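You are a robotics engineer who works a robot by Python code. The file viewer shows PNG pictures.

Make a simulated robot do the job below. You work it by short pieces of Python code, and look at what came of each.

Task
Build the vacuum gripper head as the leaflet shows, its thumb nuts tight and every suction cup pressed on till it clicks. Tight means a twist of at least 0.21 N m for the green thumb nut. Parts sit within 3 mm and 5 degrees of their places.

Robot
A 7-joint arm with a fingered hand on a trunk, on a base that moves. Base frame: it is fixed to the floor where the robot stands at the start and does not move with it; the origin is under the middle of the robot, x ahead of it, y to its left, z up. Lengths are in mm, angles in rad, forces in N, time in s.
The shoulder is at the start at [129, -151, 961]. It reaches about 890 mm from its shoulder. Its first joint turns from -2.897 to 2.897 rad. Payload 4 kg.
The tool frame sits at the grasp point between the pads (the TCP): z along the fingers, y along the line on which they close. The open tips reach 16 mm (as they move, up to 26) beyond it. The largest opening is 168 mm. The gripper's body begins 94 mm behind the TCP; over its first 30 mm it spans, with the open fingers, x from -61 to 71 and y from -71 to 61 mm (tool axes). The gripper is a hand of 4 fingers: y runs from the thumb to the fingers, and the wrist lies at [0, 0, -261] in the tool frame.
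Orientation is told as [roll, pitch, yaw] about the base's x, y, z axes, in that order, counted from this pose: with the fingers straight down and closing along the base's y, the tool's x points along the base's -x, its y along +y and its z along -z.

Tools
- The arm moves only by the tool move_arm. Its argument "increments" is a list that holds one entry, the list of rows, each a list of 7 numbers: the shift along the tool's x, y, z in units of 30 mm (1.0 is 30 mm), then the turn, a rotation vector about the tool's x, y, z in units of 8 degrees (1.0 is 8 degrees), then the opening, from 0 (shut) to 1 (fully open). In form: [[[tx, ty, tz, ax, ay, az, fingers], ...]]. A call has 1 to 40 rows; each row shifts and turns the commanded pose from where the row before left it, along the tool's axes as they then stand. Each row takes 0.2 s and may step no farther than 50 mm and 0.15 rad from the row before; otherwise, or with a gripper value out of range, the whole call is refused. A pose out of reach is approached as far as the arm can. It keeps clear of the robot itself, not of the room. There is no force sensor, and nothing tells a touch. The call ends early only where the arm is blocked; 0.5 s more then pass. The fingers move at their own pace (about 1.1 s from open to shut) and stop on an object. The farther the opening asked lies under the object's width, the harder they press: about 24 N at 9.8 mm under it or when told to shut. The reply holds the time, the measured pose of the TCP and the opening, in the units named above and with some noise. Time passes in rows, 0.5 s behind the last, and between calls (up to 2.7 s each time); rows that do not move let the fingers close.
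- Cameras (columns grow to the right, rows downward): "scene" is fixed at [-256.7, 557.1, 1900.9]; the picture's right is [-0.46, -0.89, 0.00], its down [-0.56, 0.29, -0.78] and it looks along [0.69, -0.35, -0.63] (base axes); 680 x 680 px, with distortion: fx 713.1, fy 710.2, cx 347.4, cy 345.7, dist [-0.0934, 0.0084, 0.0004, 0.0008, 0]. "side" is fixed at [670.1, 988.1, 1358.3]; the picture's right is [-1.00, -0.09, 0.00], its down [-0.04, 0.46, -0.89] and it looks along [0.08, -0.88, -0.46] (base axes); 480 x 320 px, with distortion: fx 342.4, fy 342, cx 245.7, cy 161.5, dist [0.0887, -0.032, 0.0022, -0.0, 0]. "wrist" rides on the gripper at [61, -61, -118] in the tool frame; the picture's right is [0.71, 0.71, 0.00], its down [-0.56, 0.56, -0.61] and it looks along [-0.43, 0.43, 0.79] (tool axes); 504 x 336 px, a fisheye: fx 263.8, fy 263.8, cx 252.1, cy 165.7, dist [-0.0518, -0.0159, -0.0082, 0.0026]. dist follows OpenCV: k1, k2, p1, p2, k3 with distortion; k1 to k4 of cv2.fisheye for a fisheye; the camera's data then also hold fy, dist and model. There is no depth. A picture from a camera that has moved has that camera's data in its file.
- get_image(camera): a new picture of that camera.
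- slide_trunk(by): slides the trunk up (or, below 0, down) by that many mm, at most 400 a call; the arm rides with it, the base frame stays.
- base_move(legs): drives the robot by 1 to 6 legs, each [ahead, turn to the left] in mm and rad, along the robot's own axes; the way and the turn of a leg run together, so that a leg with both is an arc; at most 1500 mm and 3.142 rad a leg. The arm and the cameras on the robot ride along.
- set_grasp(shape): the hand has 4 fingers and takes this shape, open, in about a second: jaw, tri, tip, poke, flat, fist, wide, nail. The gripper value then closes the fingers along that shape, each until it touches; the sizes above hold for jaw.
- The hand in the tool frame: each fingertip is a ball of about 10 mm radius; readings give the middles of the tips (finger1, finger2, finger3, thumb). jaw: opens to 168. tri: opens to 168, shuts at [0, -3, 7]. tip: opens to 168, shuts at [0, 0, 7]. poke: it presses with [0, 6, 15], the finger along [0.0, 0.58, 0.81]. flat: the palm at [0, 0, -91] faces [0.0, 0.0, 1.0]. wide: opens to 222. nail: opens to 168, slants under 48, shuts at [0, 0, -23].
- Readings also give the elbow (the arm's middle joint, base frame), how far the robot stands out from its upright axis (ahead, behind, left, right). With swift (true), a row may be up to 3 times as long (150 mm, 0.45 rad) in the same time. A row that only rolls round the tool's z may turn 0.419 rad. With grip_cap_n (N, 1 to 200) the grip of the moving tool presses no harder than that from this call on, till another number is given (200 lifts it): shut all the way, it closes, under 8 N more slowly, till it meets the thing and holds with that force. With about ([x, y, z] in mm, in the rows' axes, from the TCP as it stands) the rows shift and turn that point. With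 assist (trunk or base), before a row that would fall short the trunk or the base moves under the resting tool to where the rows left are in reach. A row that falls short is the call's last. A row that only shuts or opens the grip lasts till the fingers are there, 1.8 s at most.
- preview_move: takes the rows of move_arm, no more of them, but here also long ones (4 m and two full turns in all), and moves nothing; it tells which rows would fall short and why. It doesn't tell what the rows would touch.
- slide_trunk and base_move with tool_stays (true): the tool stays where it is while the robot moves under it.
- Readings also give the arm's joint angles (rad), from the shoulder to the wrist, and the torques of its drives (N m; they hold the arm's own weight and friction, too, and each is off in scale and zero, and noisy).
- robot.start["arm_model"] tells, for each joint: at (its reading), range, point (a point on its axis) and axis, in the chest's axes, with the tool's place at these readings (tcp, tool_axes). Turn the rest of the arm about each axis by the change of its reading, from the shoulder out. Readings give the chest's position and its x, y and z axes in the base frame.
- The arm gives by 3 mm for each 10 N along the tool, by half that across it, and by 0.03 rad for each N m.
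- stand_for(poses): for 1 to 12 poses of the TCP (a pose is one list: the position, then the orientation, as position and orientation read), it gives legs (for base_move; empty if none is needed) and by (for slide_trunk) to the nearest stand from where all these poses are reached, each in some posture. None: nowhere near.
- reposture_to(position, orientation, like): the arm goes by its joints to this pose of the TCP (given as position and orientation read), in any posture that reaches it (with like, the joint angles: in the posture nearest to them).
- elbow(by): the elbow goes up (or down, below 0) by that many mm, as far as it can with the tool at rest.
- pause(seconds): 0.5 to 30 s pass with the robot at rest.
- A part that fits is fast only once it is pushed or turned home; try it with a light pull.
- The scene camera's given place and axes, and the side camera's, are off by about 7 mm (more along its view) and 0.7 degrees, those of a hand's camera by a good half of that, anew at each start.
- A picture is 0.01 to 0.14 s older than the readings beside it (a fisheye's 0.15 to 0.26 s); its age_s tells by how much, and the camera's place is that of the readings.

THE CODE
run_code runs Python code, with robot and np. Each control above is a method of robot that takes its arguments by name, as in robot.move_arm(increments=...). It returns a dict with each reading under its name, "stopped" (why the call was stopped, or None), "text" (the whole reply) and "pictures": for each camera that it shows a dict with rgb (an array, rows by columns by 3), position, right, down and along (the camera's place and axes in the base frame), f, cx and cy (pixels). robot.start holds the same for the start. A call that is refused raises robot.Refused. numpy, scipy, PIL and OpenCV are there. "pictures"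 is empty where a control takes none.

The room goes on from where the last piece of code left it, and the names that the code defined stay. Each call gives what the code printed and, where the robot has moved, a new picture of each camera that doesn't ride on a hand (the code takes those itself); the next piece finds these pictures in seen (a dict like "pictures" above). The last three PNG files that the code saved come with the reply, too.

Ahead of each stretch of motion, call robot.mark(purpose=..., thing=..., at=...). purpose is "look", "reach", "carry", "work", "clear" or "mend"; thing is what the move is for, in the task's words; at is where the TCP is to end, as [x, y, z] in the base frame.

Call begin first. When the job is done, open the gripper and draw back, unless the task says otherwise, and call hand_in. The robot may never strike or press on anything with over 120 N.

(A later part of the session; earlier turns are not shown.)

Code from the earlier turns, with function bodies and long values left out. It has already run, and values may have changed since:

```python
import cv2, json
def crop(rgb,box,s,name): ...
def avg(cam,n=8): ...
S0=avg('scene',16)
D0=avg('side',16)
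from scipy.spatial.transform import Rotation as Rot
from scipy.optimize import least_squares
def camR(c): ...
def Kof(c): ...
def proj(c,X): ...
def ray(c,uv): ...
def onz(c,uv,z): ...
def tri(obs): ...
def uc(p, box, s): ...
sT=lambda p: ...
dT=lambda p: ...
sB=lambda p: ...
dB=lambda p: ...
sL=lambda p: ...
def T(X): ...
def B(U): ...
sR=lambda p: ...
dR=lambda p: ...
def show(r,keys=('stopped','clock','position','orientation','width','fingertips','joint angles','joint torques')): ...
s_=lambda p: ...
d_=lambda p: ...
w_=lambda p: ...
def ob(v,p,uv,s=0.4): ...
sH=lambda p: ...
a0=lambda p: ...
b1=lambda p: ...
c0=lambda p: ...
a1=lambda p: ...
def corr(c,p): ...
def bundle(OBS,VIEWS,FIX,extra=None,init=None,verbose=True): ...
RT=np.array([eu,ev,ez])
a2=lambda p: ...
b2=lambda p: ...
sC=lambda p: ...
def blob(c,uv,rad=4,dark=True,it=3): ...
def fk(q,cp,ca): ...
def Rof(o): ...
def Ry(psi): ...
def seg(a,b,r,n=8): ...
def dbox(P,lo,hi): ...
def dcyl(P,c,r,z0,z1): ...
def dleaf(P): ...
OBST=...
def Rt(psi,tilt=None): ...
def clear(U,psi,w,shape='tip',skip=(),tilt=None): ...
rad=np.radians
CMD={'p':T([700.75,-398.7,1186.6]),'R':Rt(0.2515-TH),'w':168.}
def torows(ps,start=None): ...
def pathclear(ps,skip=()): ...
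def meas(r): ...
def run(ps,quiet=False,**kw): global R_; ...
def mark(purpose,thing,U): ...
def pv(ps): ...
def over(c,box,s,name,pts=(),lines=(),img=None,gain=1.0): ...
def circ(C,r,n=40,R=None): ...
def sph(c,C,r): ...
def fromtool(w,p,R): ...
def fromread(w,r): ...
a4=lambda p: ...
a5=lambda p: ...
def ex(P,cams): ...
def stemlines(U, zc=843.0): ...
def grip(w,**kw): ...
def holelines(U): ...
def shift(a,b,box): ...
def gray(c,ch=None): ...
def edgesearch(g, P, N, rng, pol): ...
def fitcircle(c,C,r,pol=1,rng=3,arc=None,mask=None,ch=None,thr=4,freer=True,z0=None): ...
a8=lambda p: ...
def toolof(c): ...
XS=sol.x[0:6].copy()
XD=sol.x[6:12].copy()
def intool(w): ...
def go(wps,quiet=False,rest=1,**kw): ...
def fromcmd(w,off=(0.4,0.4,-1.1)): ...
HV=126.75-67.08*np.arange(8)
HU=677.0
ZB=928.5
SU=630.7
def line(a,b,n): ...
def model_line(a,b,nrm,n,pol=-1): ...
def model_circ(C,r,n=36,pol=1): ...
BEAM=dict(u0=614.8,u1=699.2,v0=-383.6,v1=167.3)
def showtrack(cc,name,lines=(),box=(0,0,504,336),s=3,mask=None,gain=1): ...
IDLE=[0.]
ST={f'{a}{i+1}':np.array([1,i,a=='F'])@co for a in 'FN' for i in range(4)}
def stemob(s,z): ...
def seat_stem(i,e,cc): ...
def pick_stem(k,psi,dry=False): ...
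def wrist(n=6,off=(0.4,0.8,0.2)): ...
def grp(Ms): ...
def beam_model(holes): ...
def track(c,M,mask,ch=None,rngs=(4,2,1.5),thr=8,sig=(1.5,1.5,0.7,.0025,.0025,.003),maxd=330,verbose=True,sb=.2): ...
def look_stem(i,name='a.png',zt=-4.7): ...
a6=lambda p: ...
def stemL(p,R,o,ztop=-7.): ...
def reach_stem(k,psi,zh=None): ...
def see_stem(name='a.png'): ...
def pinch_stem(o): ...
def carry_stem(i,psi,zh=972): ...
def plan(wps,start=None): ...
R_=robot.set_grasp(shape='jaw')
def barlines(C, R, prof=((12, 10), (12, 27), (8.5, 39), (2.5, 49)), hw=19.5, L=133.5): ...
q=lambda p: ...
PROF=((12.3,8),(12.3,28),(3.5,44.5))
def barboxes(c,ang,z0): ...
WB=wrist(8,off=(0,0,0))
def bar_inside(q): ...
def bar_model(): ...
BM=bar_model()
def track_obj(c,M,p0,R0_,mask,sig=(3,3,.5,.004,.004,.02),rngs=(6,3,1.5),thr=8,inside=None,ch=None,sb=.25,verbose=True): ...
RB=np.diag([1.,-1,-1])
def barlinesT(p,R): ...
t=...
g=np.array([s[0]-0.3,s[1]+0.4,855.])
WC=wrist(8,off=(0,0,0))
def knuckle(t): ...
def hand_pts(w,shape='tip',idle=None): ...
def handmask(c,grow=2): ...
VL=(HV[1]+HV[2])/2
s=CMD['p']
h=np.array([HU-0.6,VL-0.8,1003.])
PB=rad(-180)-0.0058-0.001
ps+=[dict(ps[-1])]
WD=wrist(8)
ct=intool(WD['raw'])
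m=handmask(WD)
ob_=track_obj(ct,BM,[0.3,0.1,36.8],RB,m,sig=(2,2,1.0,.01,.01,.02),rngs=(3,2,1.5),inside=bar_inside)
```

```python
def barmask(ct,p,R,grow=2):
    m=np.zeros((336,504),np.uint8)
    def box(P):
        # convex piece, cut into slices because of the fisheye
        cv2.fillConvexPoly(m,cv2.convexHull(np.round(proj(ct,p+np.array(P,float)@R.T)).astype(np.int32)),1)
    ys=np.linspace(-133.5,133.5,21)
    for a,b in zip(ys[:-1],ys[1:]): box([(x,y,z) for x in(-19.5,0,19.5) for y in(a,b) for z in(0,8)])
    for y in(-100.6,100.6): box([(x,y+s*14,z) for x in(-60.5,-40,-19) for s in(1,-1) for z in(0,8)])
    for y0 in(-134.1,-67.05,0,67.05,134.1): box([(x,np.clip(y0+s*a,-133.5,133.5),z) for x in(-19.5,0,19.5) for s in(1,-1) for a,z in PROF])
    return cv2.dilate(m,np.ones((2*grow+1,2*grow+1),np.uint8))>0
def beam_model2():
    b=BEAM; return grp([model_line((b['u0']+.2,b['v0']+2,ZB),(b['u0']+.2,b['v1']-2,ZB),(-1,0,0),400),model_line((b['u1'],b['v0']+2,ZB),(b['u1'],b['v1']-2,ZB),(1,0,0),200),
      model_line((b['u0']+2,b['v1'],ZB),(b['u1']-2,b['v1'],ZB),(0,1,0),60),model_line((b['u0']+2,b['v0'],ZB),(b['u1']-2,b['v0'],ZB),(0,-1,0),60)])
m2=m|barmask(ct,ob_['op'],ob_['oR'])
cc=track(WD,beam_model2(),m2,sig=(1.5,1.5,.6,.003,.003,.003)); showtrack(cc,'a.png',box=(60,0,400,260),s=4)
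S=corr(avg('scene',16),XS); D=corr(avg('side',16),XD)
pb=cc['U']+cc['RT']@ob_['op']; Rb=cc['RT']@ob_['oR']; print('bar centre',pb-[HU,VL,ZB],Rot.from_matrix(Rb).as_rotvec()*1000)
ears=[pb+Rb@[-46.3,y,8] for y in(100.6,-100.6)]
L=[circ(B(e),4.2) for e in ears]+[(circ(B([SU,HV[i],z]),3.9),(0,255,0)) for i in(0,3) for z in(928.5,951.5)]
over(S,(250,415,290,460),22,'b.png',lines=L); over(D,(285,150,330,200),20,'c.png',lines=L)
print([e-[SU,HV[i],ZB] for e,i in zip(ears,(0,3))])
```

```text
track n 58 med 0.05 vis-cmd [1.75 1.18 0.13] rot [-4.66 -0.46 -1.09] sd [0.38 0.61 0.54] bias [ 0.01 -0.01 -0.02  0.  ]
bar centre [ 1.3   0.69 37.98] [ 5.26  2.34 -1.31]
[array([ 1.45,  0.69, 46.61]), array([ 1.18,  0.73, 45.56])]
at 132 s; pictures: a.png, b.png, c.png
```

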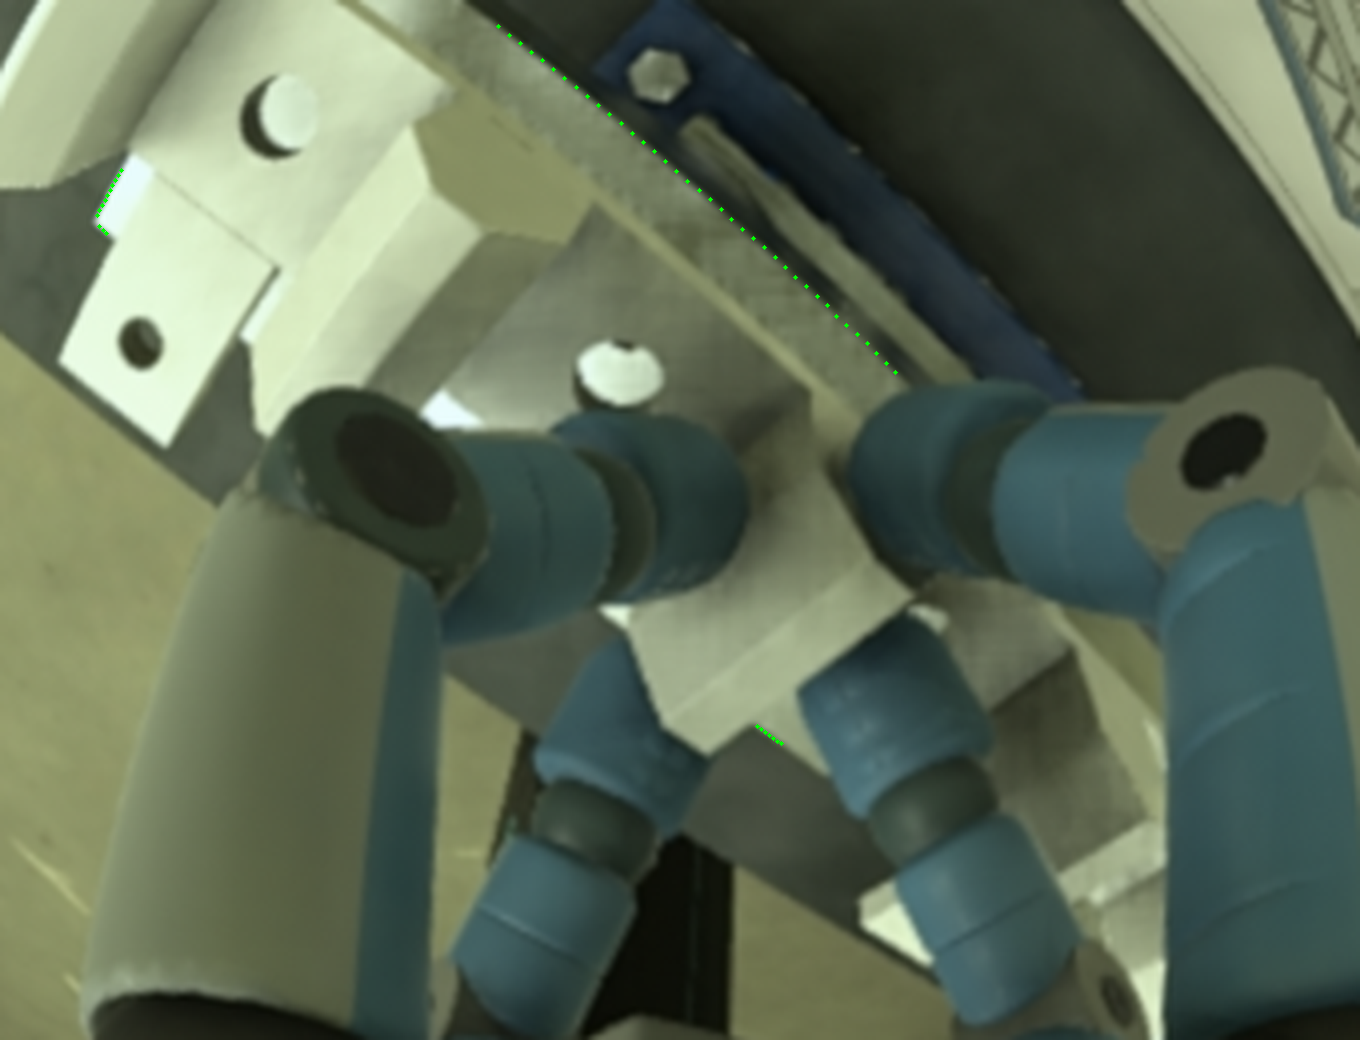

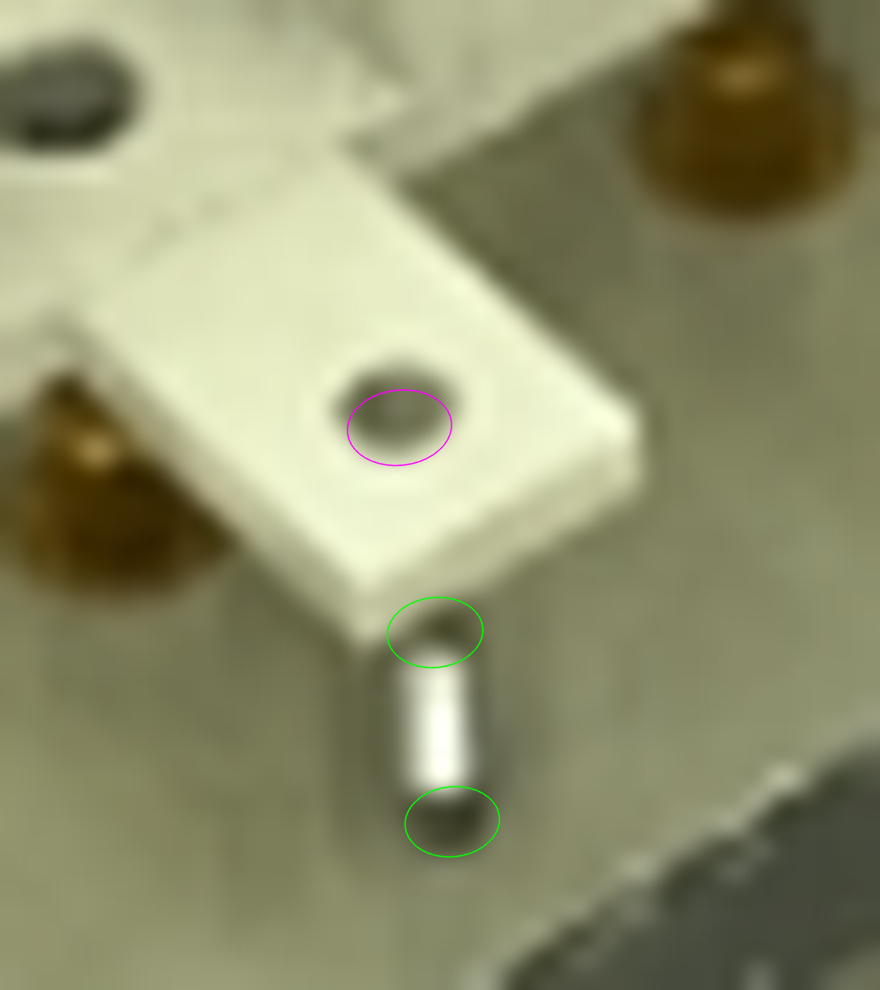

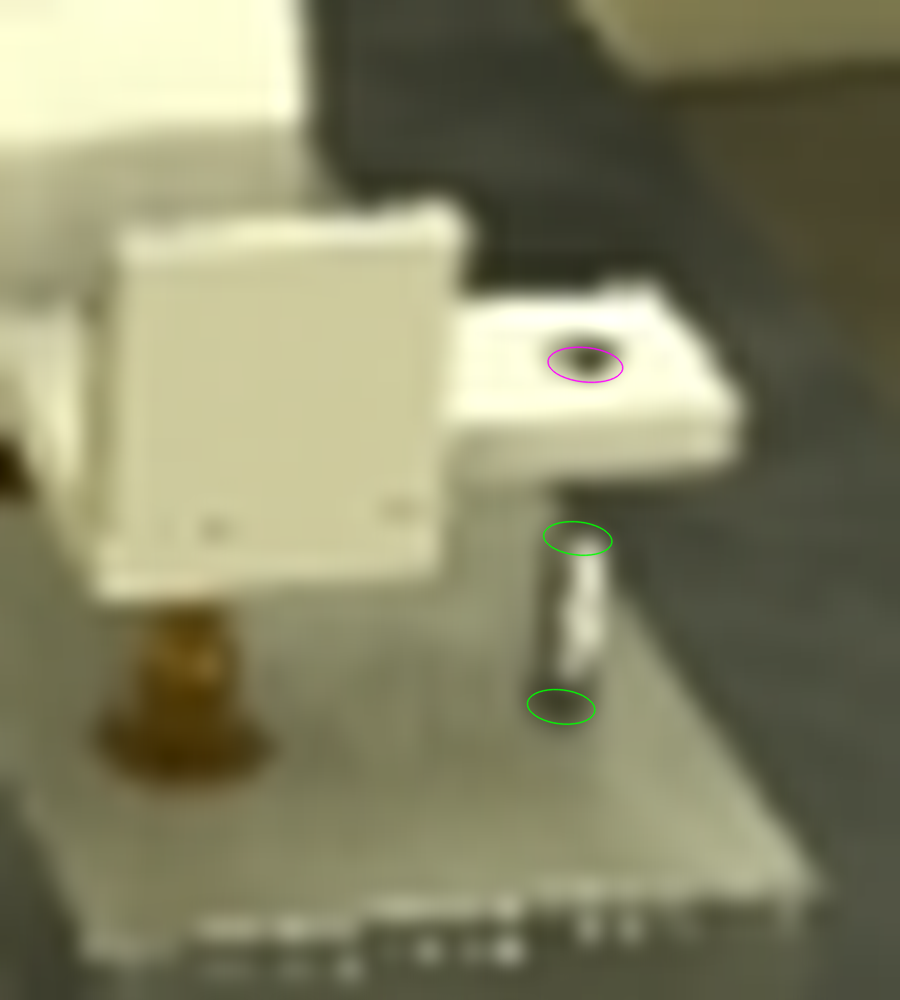

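```python
def ear_px(c,X,rad_): return blob(c,proj(c,B(X))[0],rad_)
for e,i in zip(ears,(0,3)):
    a=ear_px(S,e,3.6); print(i,'scene res',a-proj(S,B(e))[0],'on its plane',T(onz(S,a,e[2]))[0]-[SU,HV[i],ZB])
    if i==0:
        b=ear_px(D,e,2.8); print(' side res',b-proj(D,B(e))[0]); X,rs=tri([(S,a),(D,b)]); print(' tri',T(X)-[SU,HV[i],ZB],rs)
# residuals of the empty holes in the first pictures, as the cameras' local bias
S0c=corr(S0,XS); D0c=corr(D0,XD)
for i in(0,1,2,3,4,7):
    f=fitcircle(S0c,B([HU,HV[i],ZB]),10.5,rng=2); f2=fitcircle(D0c,B([HU,HV[i],ZB]),10.5,rng=1.5)
    print(i,f['uv']-proj(S0c,B([HU,HV[i],ZB]))[0],f2['uv']-proj(D0c,B([HU,HV[i],ZB]))[0])
over(S,(335,365,385,415),18,'b.png',lines=L)
pf,Rf=fk(R_['joint angles'],R_['chest position'],R_['chest axes']); print(T(pf)-CMD['p'])
```

```text
0 scene res [-0.24 -0.82] on its plane [ 3.35 -0.19 46.61]
 side res [ 0.09 -0.35]
 tri [ 1.72  0.98 48.11] [array([-0.03,  0.23]), array([-0.11, -0.15])]
3 scene res [ 0.05 -0.55] on its plane [ 2.29 -0.4  45.56]
0 [-0.13 -0.2 ] [0.03 0.14]
1 [-0.08 -0.21] [-0.05  0.  ]
2 [-0.06 -0.16] [-0.08  0.02]
3 [-0.04 -0.2 ] [-0.11  0.04]
4 [-0.04 -0.01] [-0.04  0.11]
7 [0.11 0.04] [-0.13  0.04]
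[-0.96 -1.26  0.34]
at 132 s; pictures: b.png
```

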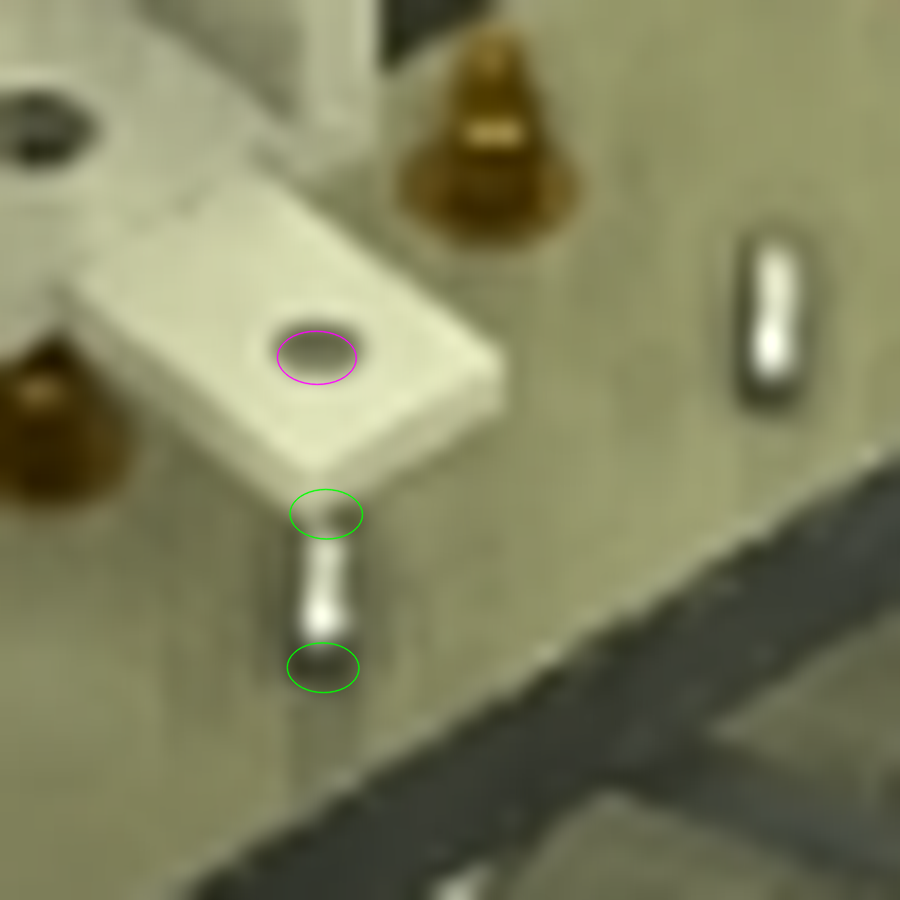

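```python
def look_bar(vc,idx,name='a.png',prev=None):
    c=wrist(8,off=VOFF); ct=intool(c['raw']); m=handmask(c)
    o=track_obj(ct,BM,INH[0],INH[1],m,sig=(1,1,.5,.006,.004,.01),rngs=(3,2,1.5),inside=bar_inside,verbose=False)
    cc=track(c,beam_model2(),m|barmask(ct,o['op'],o['oR'])|(prev(c) if prev else False),sig=(1.5,1.5,.6,.003,.003,.003))
    pb=cc['U']+cc['RT']@o['op']; Rb=cc['RT']@o['oR']; ears=[pb+Rb@[-46.3,y,8] for y in(100.6,-100.6)]
    print('in hand',o['op'],Rot.from_matrix(o['oR']@RB.T).as_rotvec()*1000,len(o['e']))
    print('bar centre',pb-[HU,vc,ZB],Rot.from_matrix(Rb).as_rotvec()*1000,'ears',[e-[SU,HV[i],ZB] for e,i in zip(ears,idx)])
    S=corr(avg('scene',12),XS); D=corr(avg('side',12),XD)
    for e,i in zip(ears,idx):
        a=ear_px(S,e,3.6); print(i,'scene res',a-proj(S,B(e))[0],end='; ')
        if i==idx[0]: b=ear_px(D,e,2.8); print('side res',b-proj(D,B(e))[0])
    showtrack(cc,name,box=(60,0,400,260),s=4)
    L=[circ(B(e),4.2) for e in ears]+[(circ(B([SU,HV[i],z]),3.9),(0,255,0)) for i in idx for z in(928.5,951.5)]
    u=proj(S,B([660,vc,950]))[0].astype(int); over(S,(u[0]-75,u[1]-60,u[0]+75,u[1]+60),9,'b.png',lines=L)
    return pb,Rb,cc,o
VOFF=(1.5,1.0,0.8); INH=(ob_['op'],ob_['oR'])
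s=CMD['p']; Rn=Rot.from_rotvec([-.005,-.001,.0013]).as_matrix()@CMD['R']
go([dict(p=s+[-1.4,-0.5,-12.5],R=Rn,v=6)])
pb,Rb,cc,o=look_bar(VL,(0,3))
```

```text
t=133.3 rows=4 cmd=[675.    24.83 990.5 ] err=[-1.17 -0.68  1.4 ] rot=[ 2.02  3.02 -3.61] w=28.9 tips=[[26.0, -0.2, 6.1], [0.4, 17.7, 6.2], [-24.0, -0.4, 5.5], [0.3, -19.7, 5.1]] q=[0.274, -1.401, 0.63, 1.203, 0.003, 1.311, 2.704] tq=[0.32, -0.23, -17.09, -7.83, -0.12, -0.12, -0.04] trunk=5.0
track n 63 med 0.04 vis-cmd [0.8  1.58 0.94] rot [-3.5   0.4  -0.46] sd [0.35 0.6  0.52] bias [-0.04  0.01 -0.02  0.  ]
in hand [ 0.09 -0.3  36.55] [ 9.91 -3.89 -4.1 ] 116
bar centre [-1.09  0.27 26.38] [ 1.42  3.25 -1.87] ears [array([-0.87,  0.32, 34.68]), array([-1.25,  0.36, 34.39])]
0 scene res [-0.05 -0.57]; side res [-0.13 -0.01]
3 scene res [ 0.11 -0.15];
at 133 s; pictures: scene, side, a.png, b.png
```

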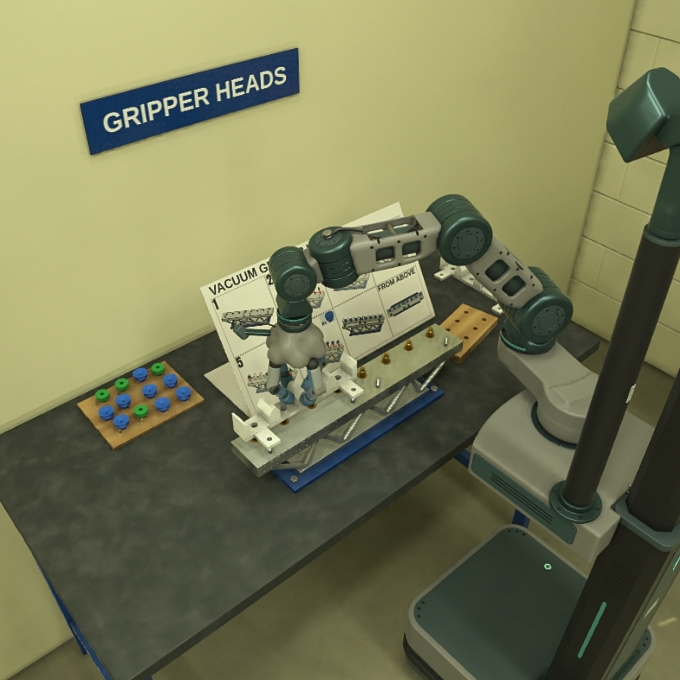

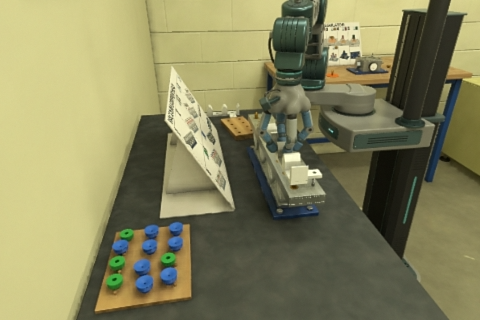

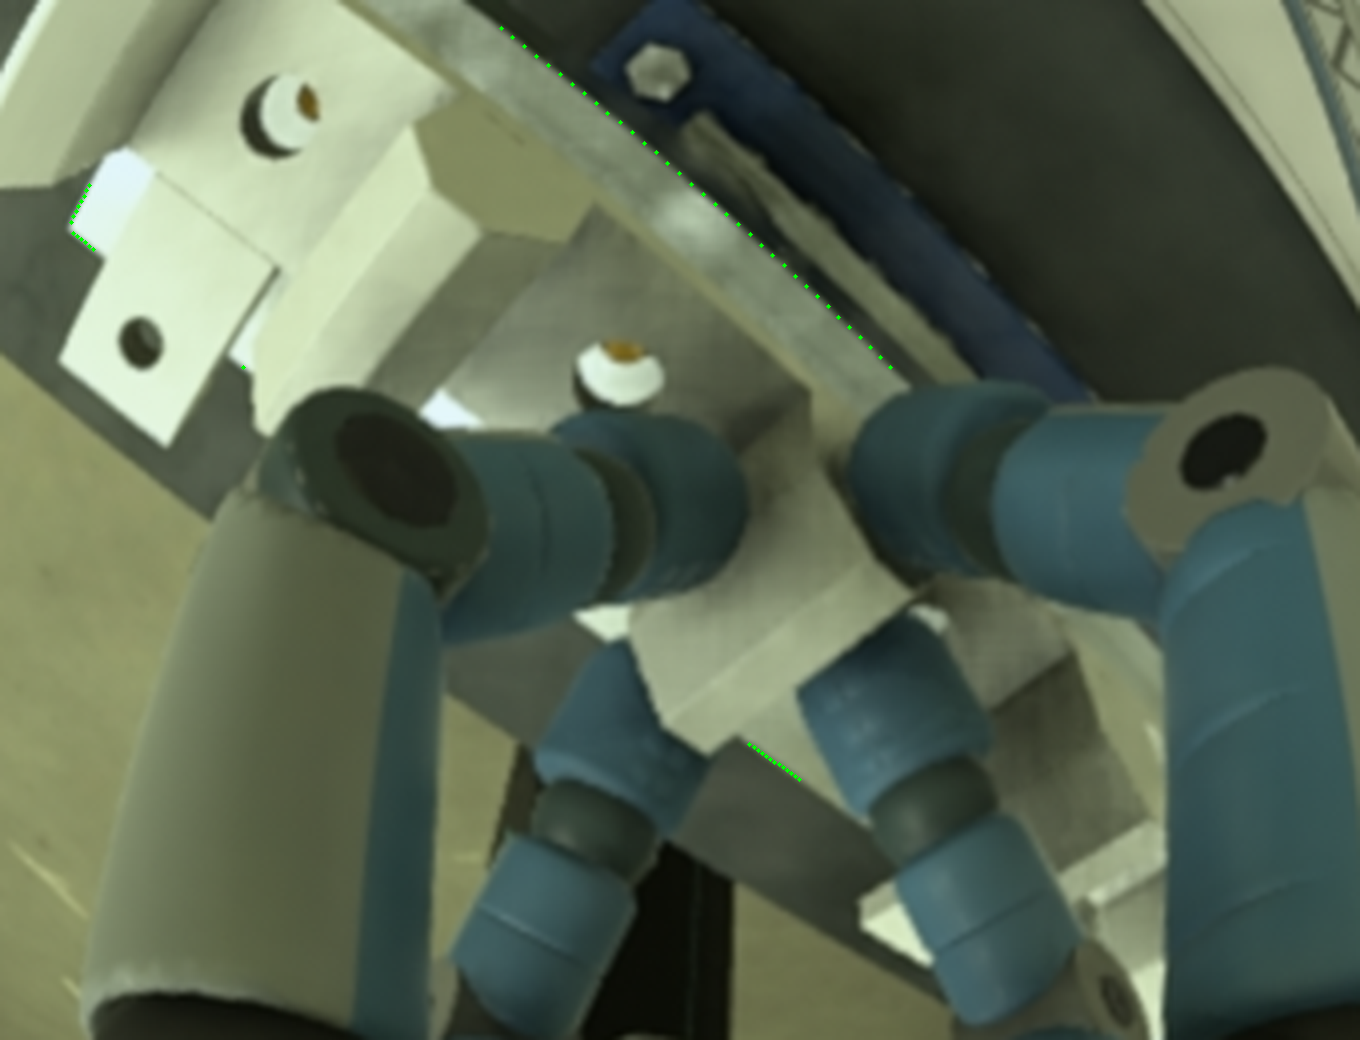

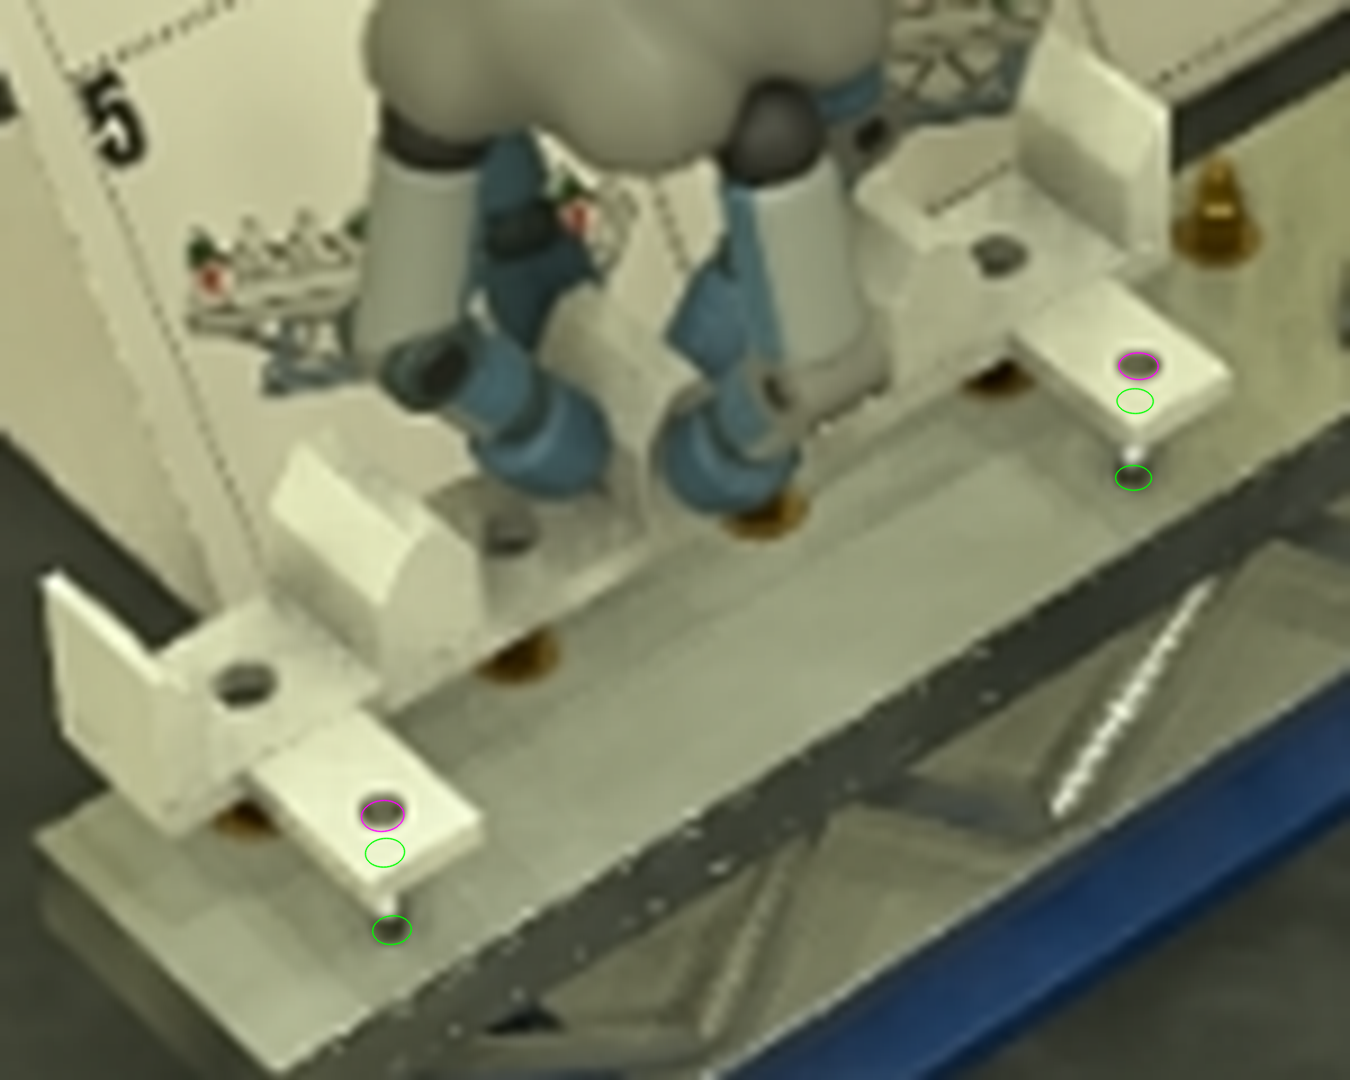

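```python
s=CMD['p']; t0=np.array(R_['joint torques'])
go([dict(p=s+[0.7,-0.1,-1.5],v=2),dict(p=s+[0.7,-0.1,-9],v=3)])
print(np.array(R_['joint torques'])-t0)
pb,Rb,cc,o=look_bar(VL,(0,3))
```

```text
t=134.7 rows=5 cmd=[675.7   24.73 981.5 ] err=[-1.24 -0.54  0.6 ] rot=[ 2.02  3.02 -3.61] w=28.9 tips=[[26.0, -0.2, 6.1], [0.4, 17.7, 6.2], [-24.0, -0.4, 5.5], [0.3, -19.7, 5.1]] q=[0.279, -1.407, 0.641, 1.216, 0.002, 1.288, 2.704] tq=[-0.73, 0.64, -16.96, -8.38, -0.08, -0.03, -0.04] trunk=5.0
[-1.05  0.87  0.13 -0.55  0.04  0.09  0.  ]
track n 83 med 0.05 vis-cmd [0.85 0.75 0.72] rot [-3.91 -0.08 -0.89] sd [0.34 0.58 0.51] bias [0.04 0.06 0.01 0.  ]
in hand [ 0.13 -0.48 36.75] [ 9.17 -3.79 -4.79] 133
bar centre [-0.28 -0.5  16.96] [ 0.27  2.67 -1.62] ears [array([-0.1 , -0.45, 25.12]), array([-0.42, -0.41, 25.06])]
0 scene res [-0.05 -0.89]; side res [-0.19 -0.66]
3 scene res [ 0.26 -0.42];
at 135 s; pictures: scene, side, a.png, b.png
```

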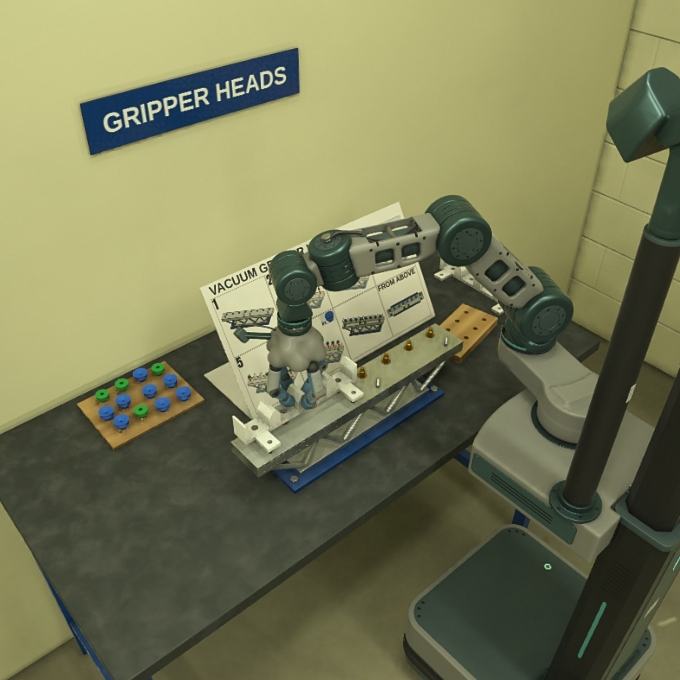

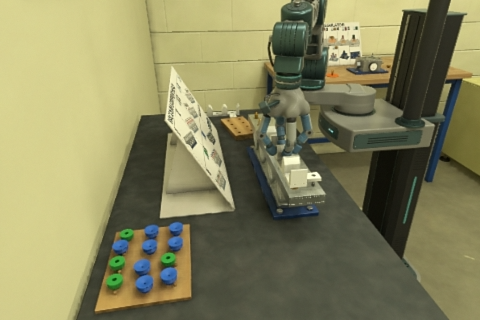

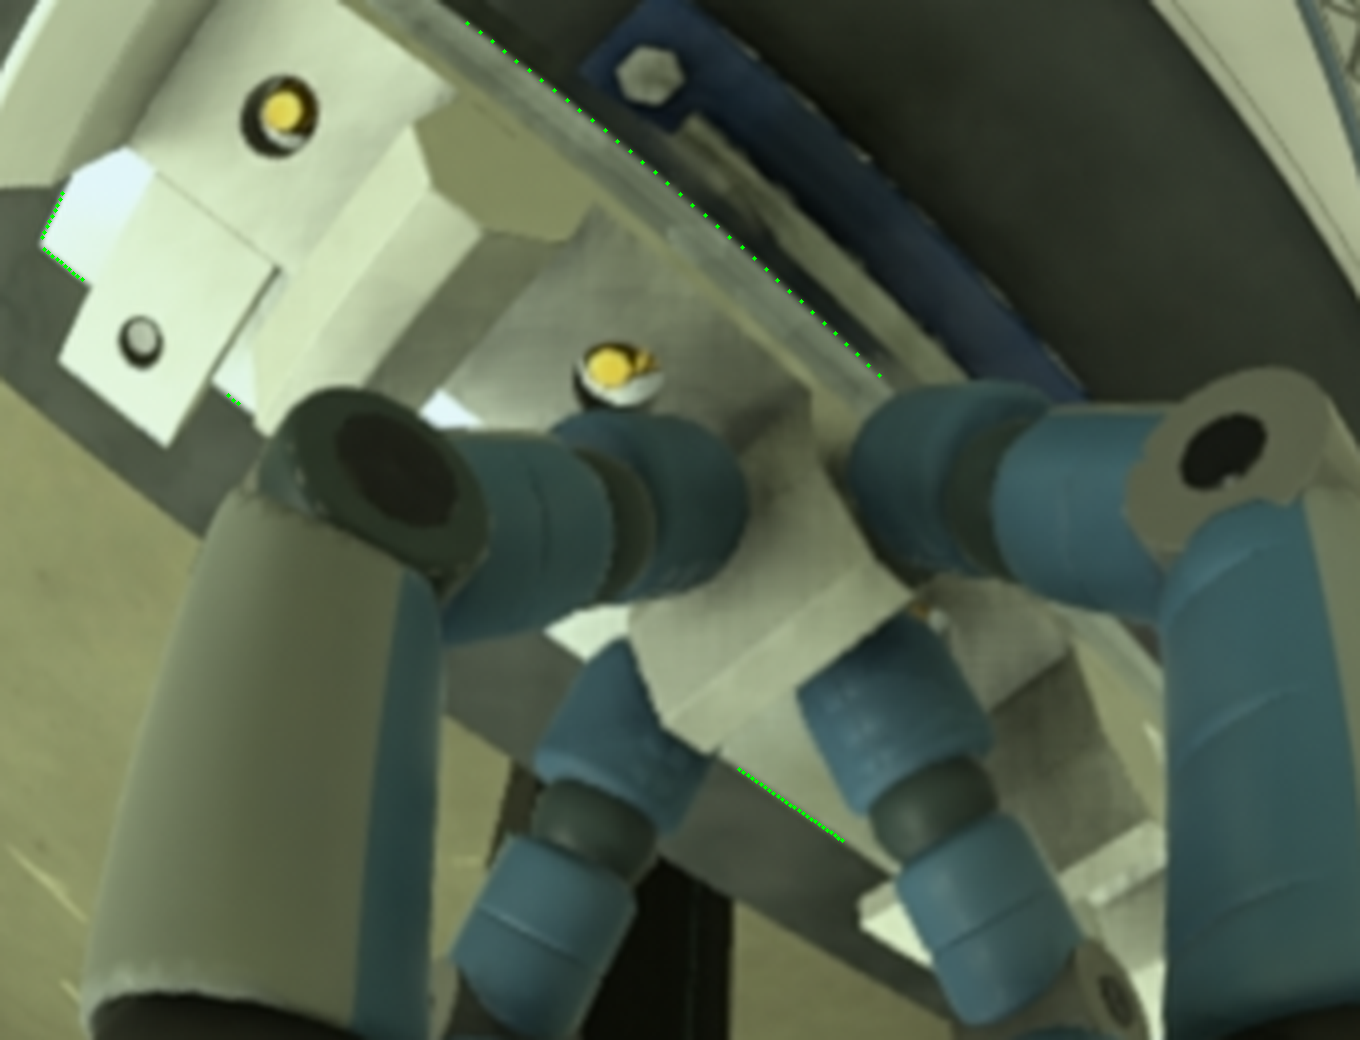

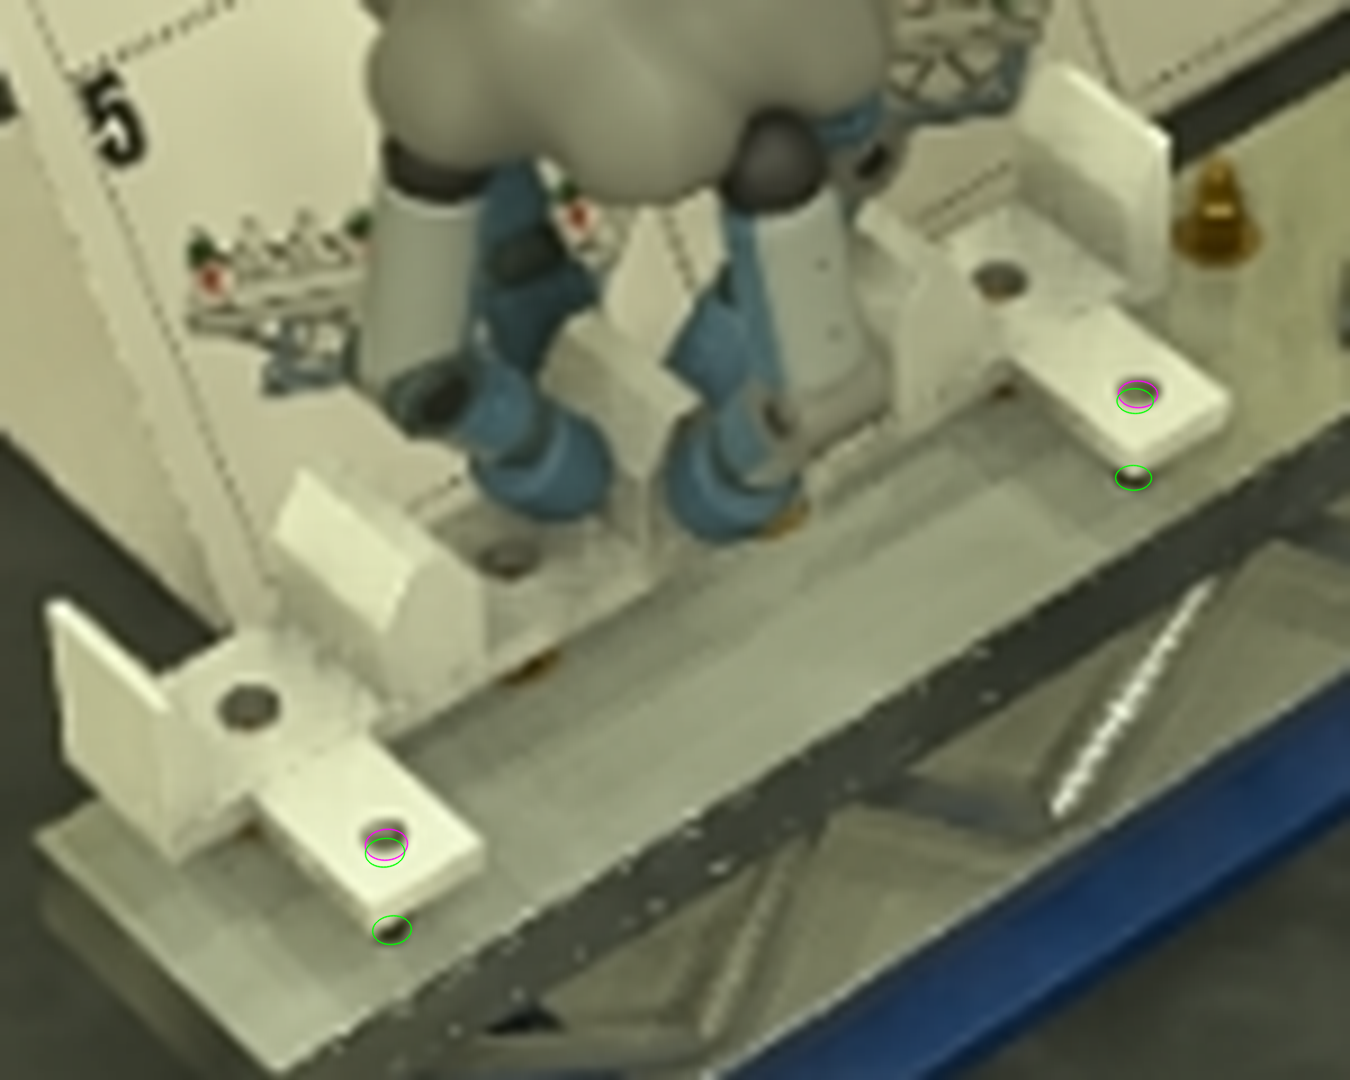

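```python
s=CMD['p']; t0=np.array(R_['joint torques'])
go([dict(p=s+[0.1,0.1,-17.5],v=5)],rest=0)
print(np.array(R_['joint torques'])-t0)
pb,Rb,cc,o=look_bar(VL,(0,3))
```

```text
t=135.9 rows=4 cmd=[675.8   24.83 964.  ] err=[-2.19 -0.73 -0.1 ] rot=[ 2.02  3.02 -3.61] w=28.9 tips=[[26.0, -0.2, 6.1], [0.4, 17.7, 6.2], [-24.0, -0.4, 5.5], [0.3, -19.7, 5.1]] q=[0.29, -1.417, 0.663, 1.239, 0.002, 1.243, 2.704] tq=[0.26, -0.35, -17.48, -7.28, 0.06, 0.08, -0.01] trunk=5.0
[ 0.99 -0.99 -0.52  1.1   0.14  0.11  0.03]
track n 77 med 0.05 vis-cmd [0.89 1.72 1.38] rot [-3.78  1.39 -0.07] sd [0.32 0.57 0.5 ] bias [-0.2  -0.1  -0.03  0.  ]
in hand [ 0.23 -0.2  36.25] [12.92 -2.21 -3.06] 119
bar centre [-0.09  0.3   0.63] [ 4.15  2.56 -2.52] ears [array([0.18, 0.36, 9.16]), array([-0.33,  0.41,  8.33])]
0 scene res [ 0.82 -1.73]; side res [-0.97 -1.55]
3 scene res [-0.01 -2.07];
at 136 s; pictures: scene, side, a.png, b.png
```

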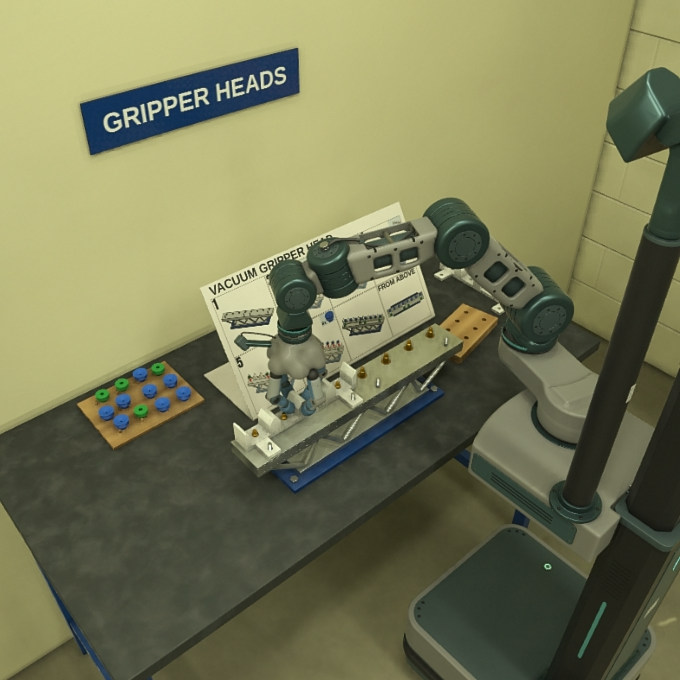

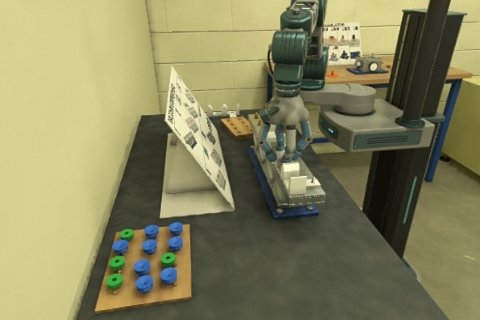

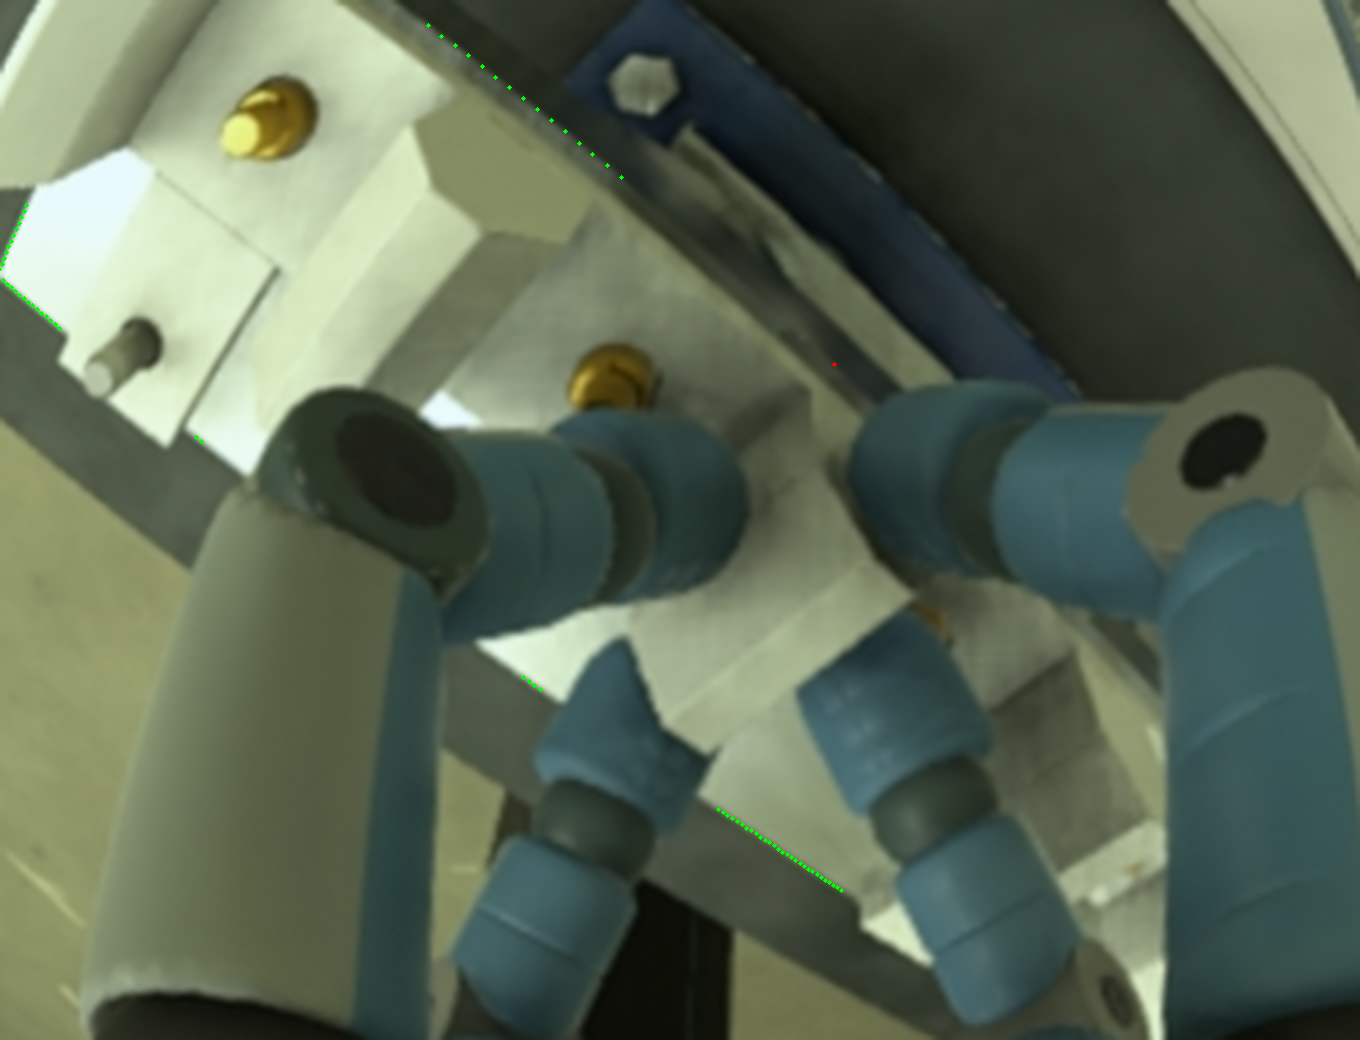

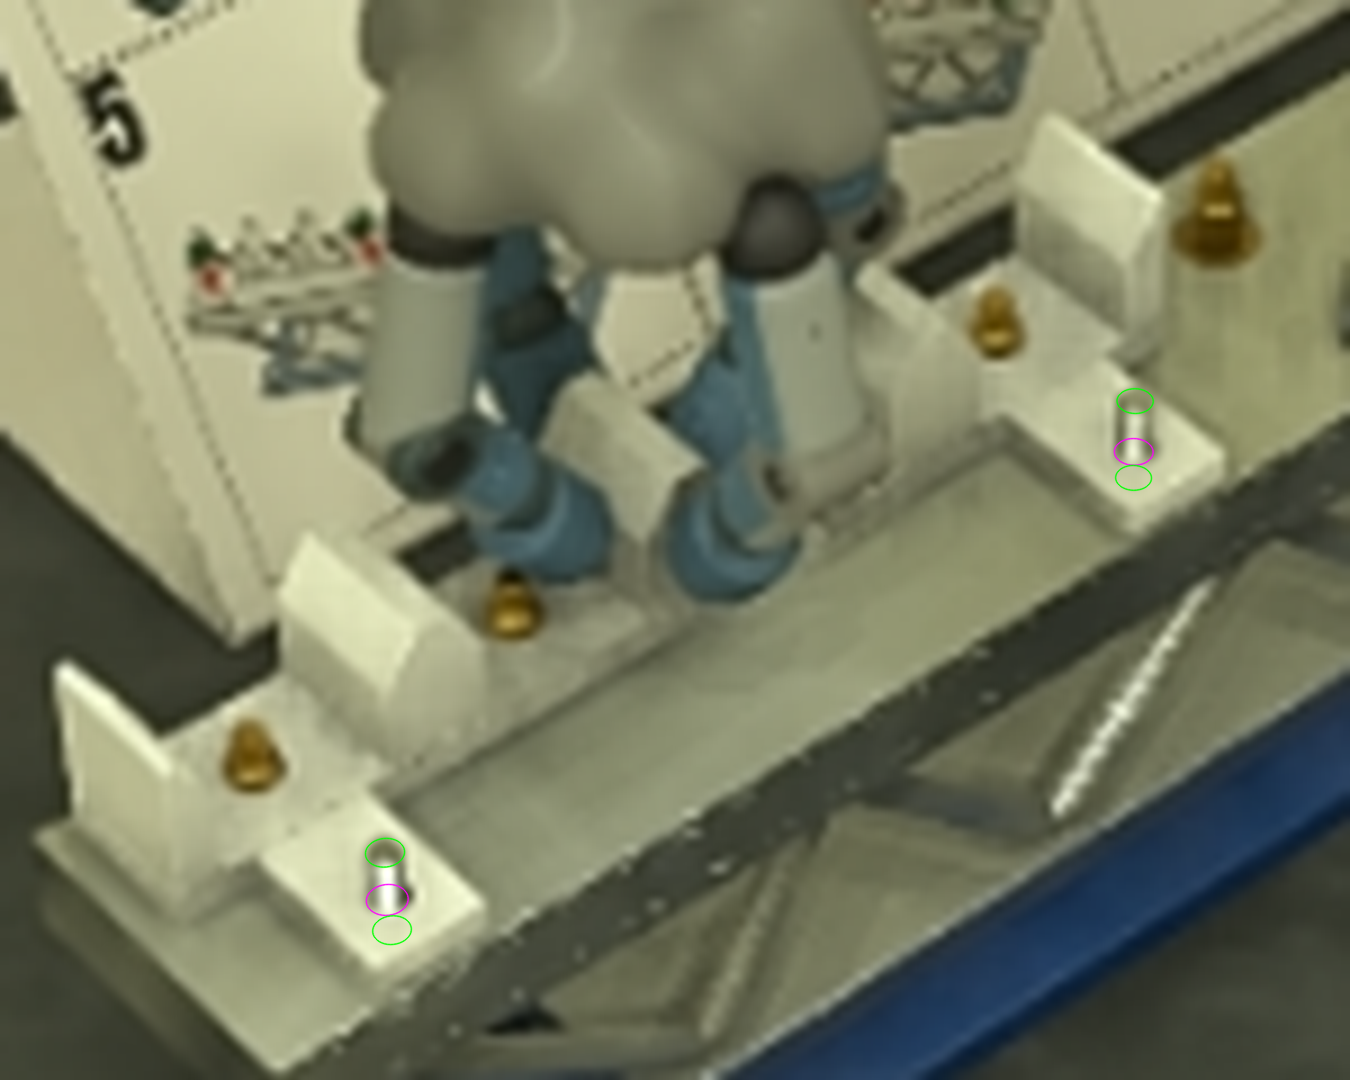

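```python
mark('clear','white bar',CMD['p']+[0,0,50])
grip(48,quiet=True)
OBST['barL']=barboxes((HU,VL),0,ZB)
s=CMD['p']; PBB=rad(-270)-0.0115
ps=plan([dict(p=s+[0,0,28],v=16),dict(p=(s[0],s[1],1022),R=Rt(rad(-182)),b=25),dict(p=(715,-400,1022),psi=rad(-232),b=60),dict(p=(819.5,-706,985),psi=PBB,b=40),dict(p=(819.5,-706,902),v=25)])
for q in ps[4:]: q['w']=53
ps+=[dict(ps[-1])]
pv(ps); print(pathclear(ps[3:]))
mark('reach','white bar',(819.5,-706,902)); run(ps)
WB=wrist(8,off=(0,0,0)); ct=intool(WB['raw']); m=handmask(WB)
ob_=track_obj(ct,BM,[0,0,902.5-818],RB,m,sig=(3,3,1.5,.004,.004,.02),inside=bar_inside)
print(ob_['op'],Rot.from_matrix(ob_['oR']@RB.T).as_rotvec()*1000); showtrack(ob_,'a.png',lines=barlinesT(ob_['op'],ob_['oR']))
S=corr(avg('scene',8),XS); over(S,(215,345,385,490),8,'b.png',lines=[B(np.array([HU,VL,ZB])+T(L)) for L in barlines((0,0,-2),np.eye(3),prof=((12.3,10),(12.3,30),(7.9,38.25),(3.5,46.5)))])
```

```text
24 (1.0, 'barL', 0) every row is in reach
fingertips at the last pose, as now bent (base frame): [[978.0, -512.0, 896.0], [938.0, -487.0, 897.0], [962.0, -446.0, 895.0], [1001.0, -471.0, 896.0]]
(25.7, 'barB', 19)
t=142.6 rows=24 cmd=[ 819.5 -706.   902. ] err=[-1.53 -2.06  1.4 ] rot=[ 1.98 -2.02  3.  ] w=50.9 tips=[[36.4, 0.4, 6.3], [0.2, 36.1, 6.6], [-35.8, -0.3, 7.7], [0.3, -35.4, 6.9]] q=[1.183, -0.763, 0.801, 1.222, -0.002, 1.119, 2.73] tq=[0.22, -0.29, -17.06, -6.5, -0.03, -0.13, 0.01] trunk=5.0
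obj n 232 med 0.08 d [-2.9  -0.1   1.42] rot [-1.48 -2.21 -3.17] sd [0.11 0.06 0.19] [2.2  3.25 1.05] bias [ 0.07  0.07  0.12  0.11  0.    0.2  -0.03 -0.06 -0.05  0.16]
[-2.9   0.1  83.08] [-1.48  2.21  3.17]
at 143 s; pictures: scene, side, a.png, b.png
```

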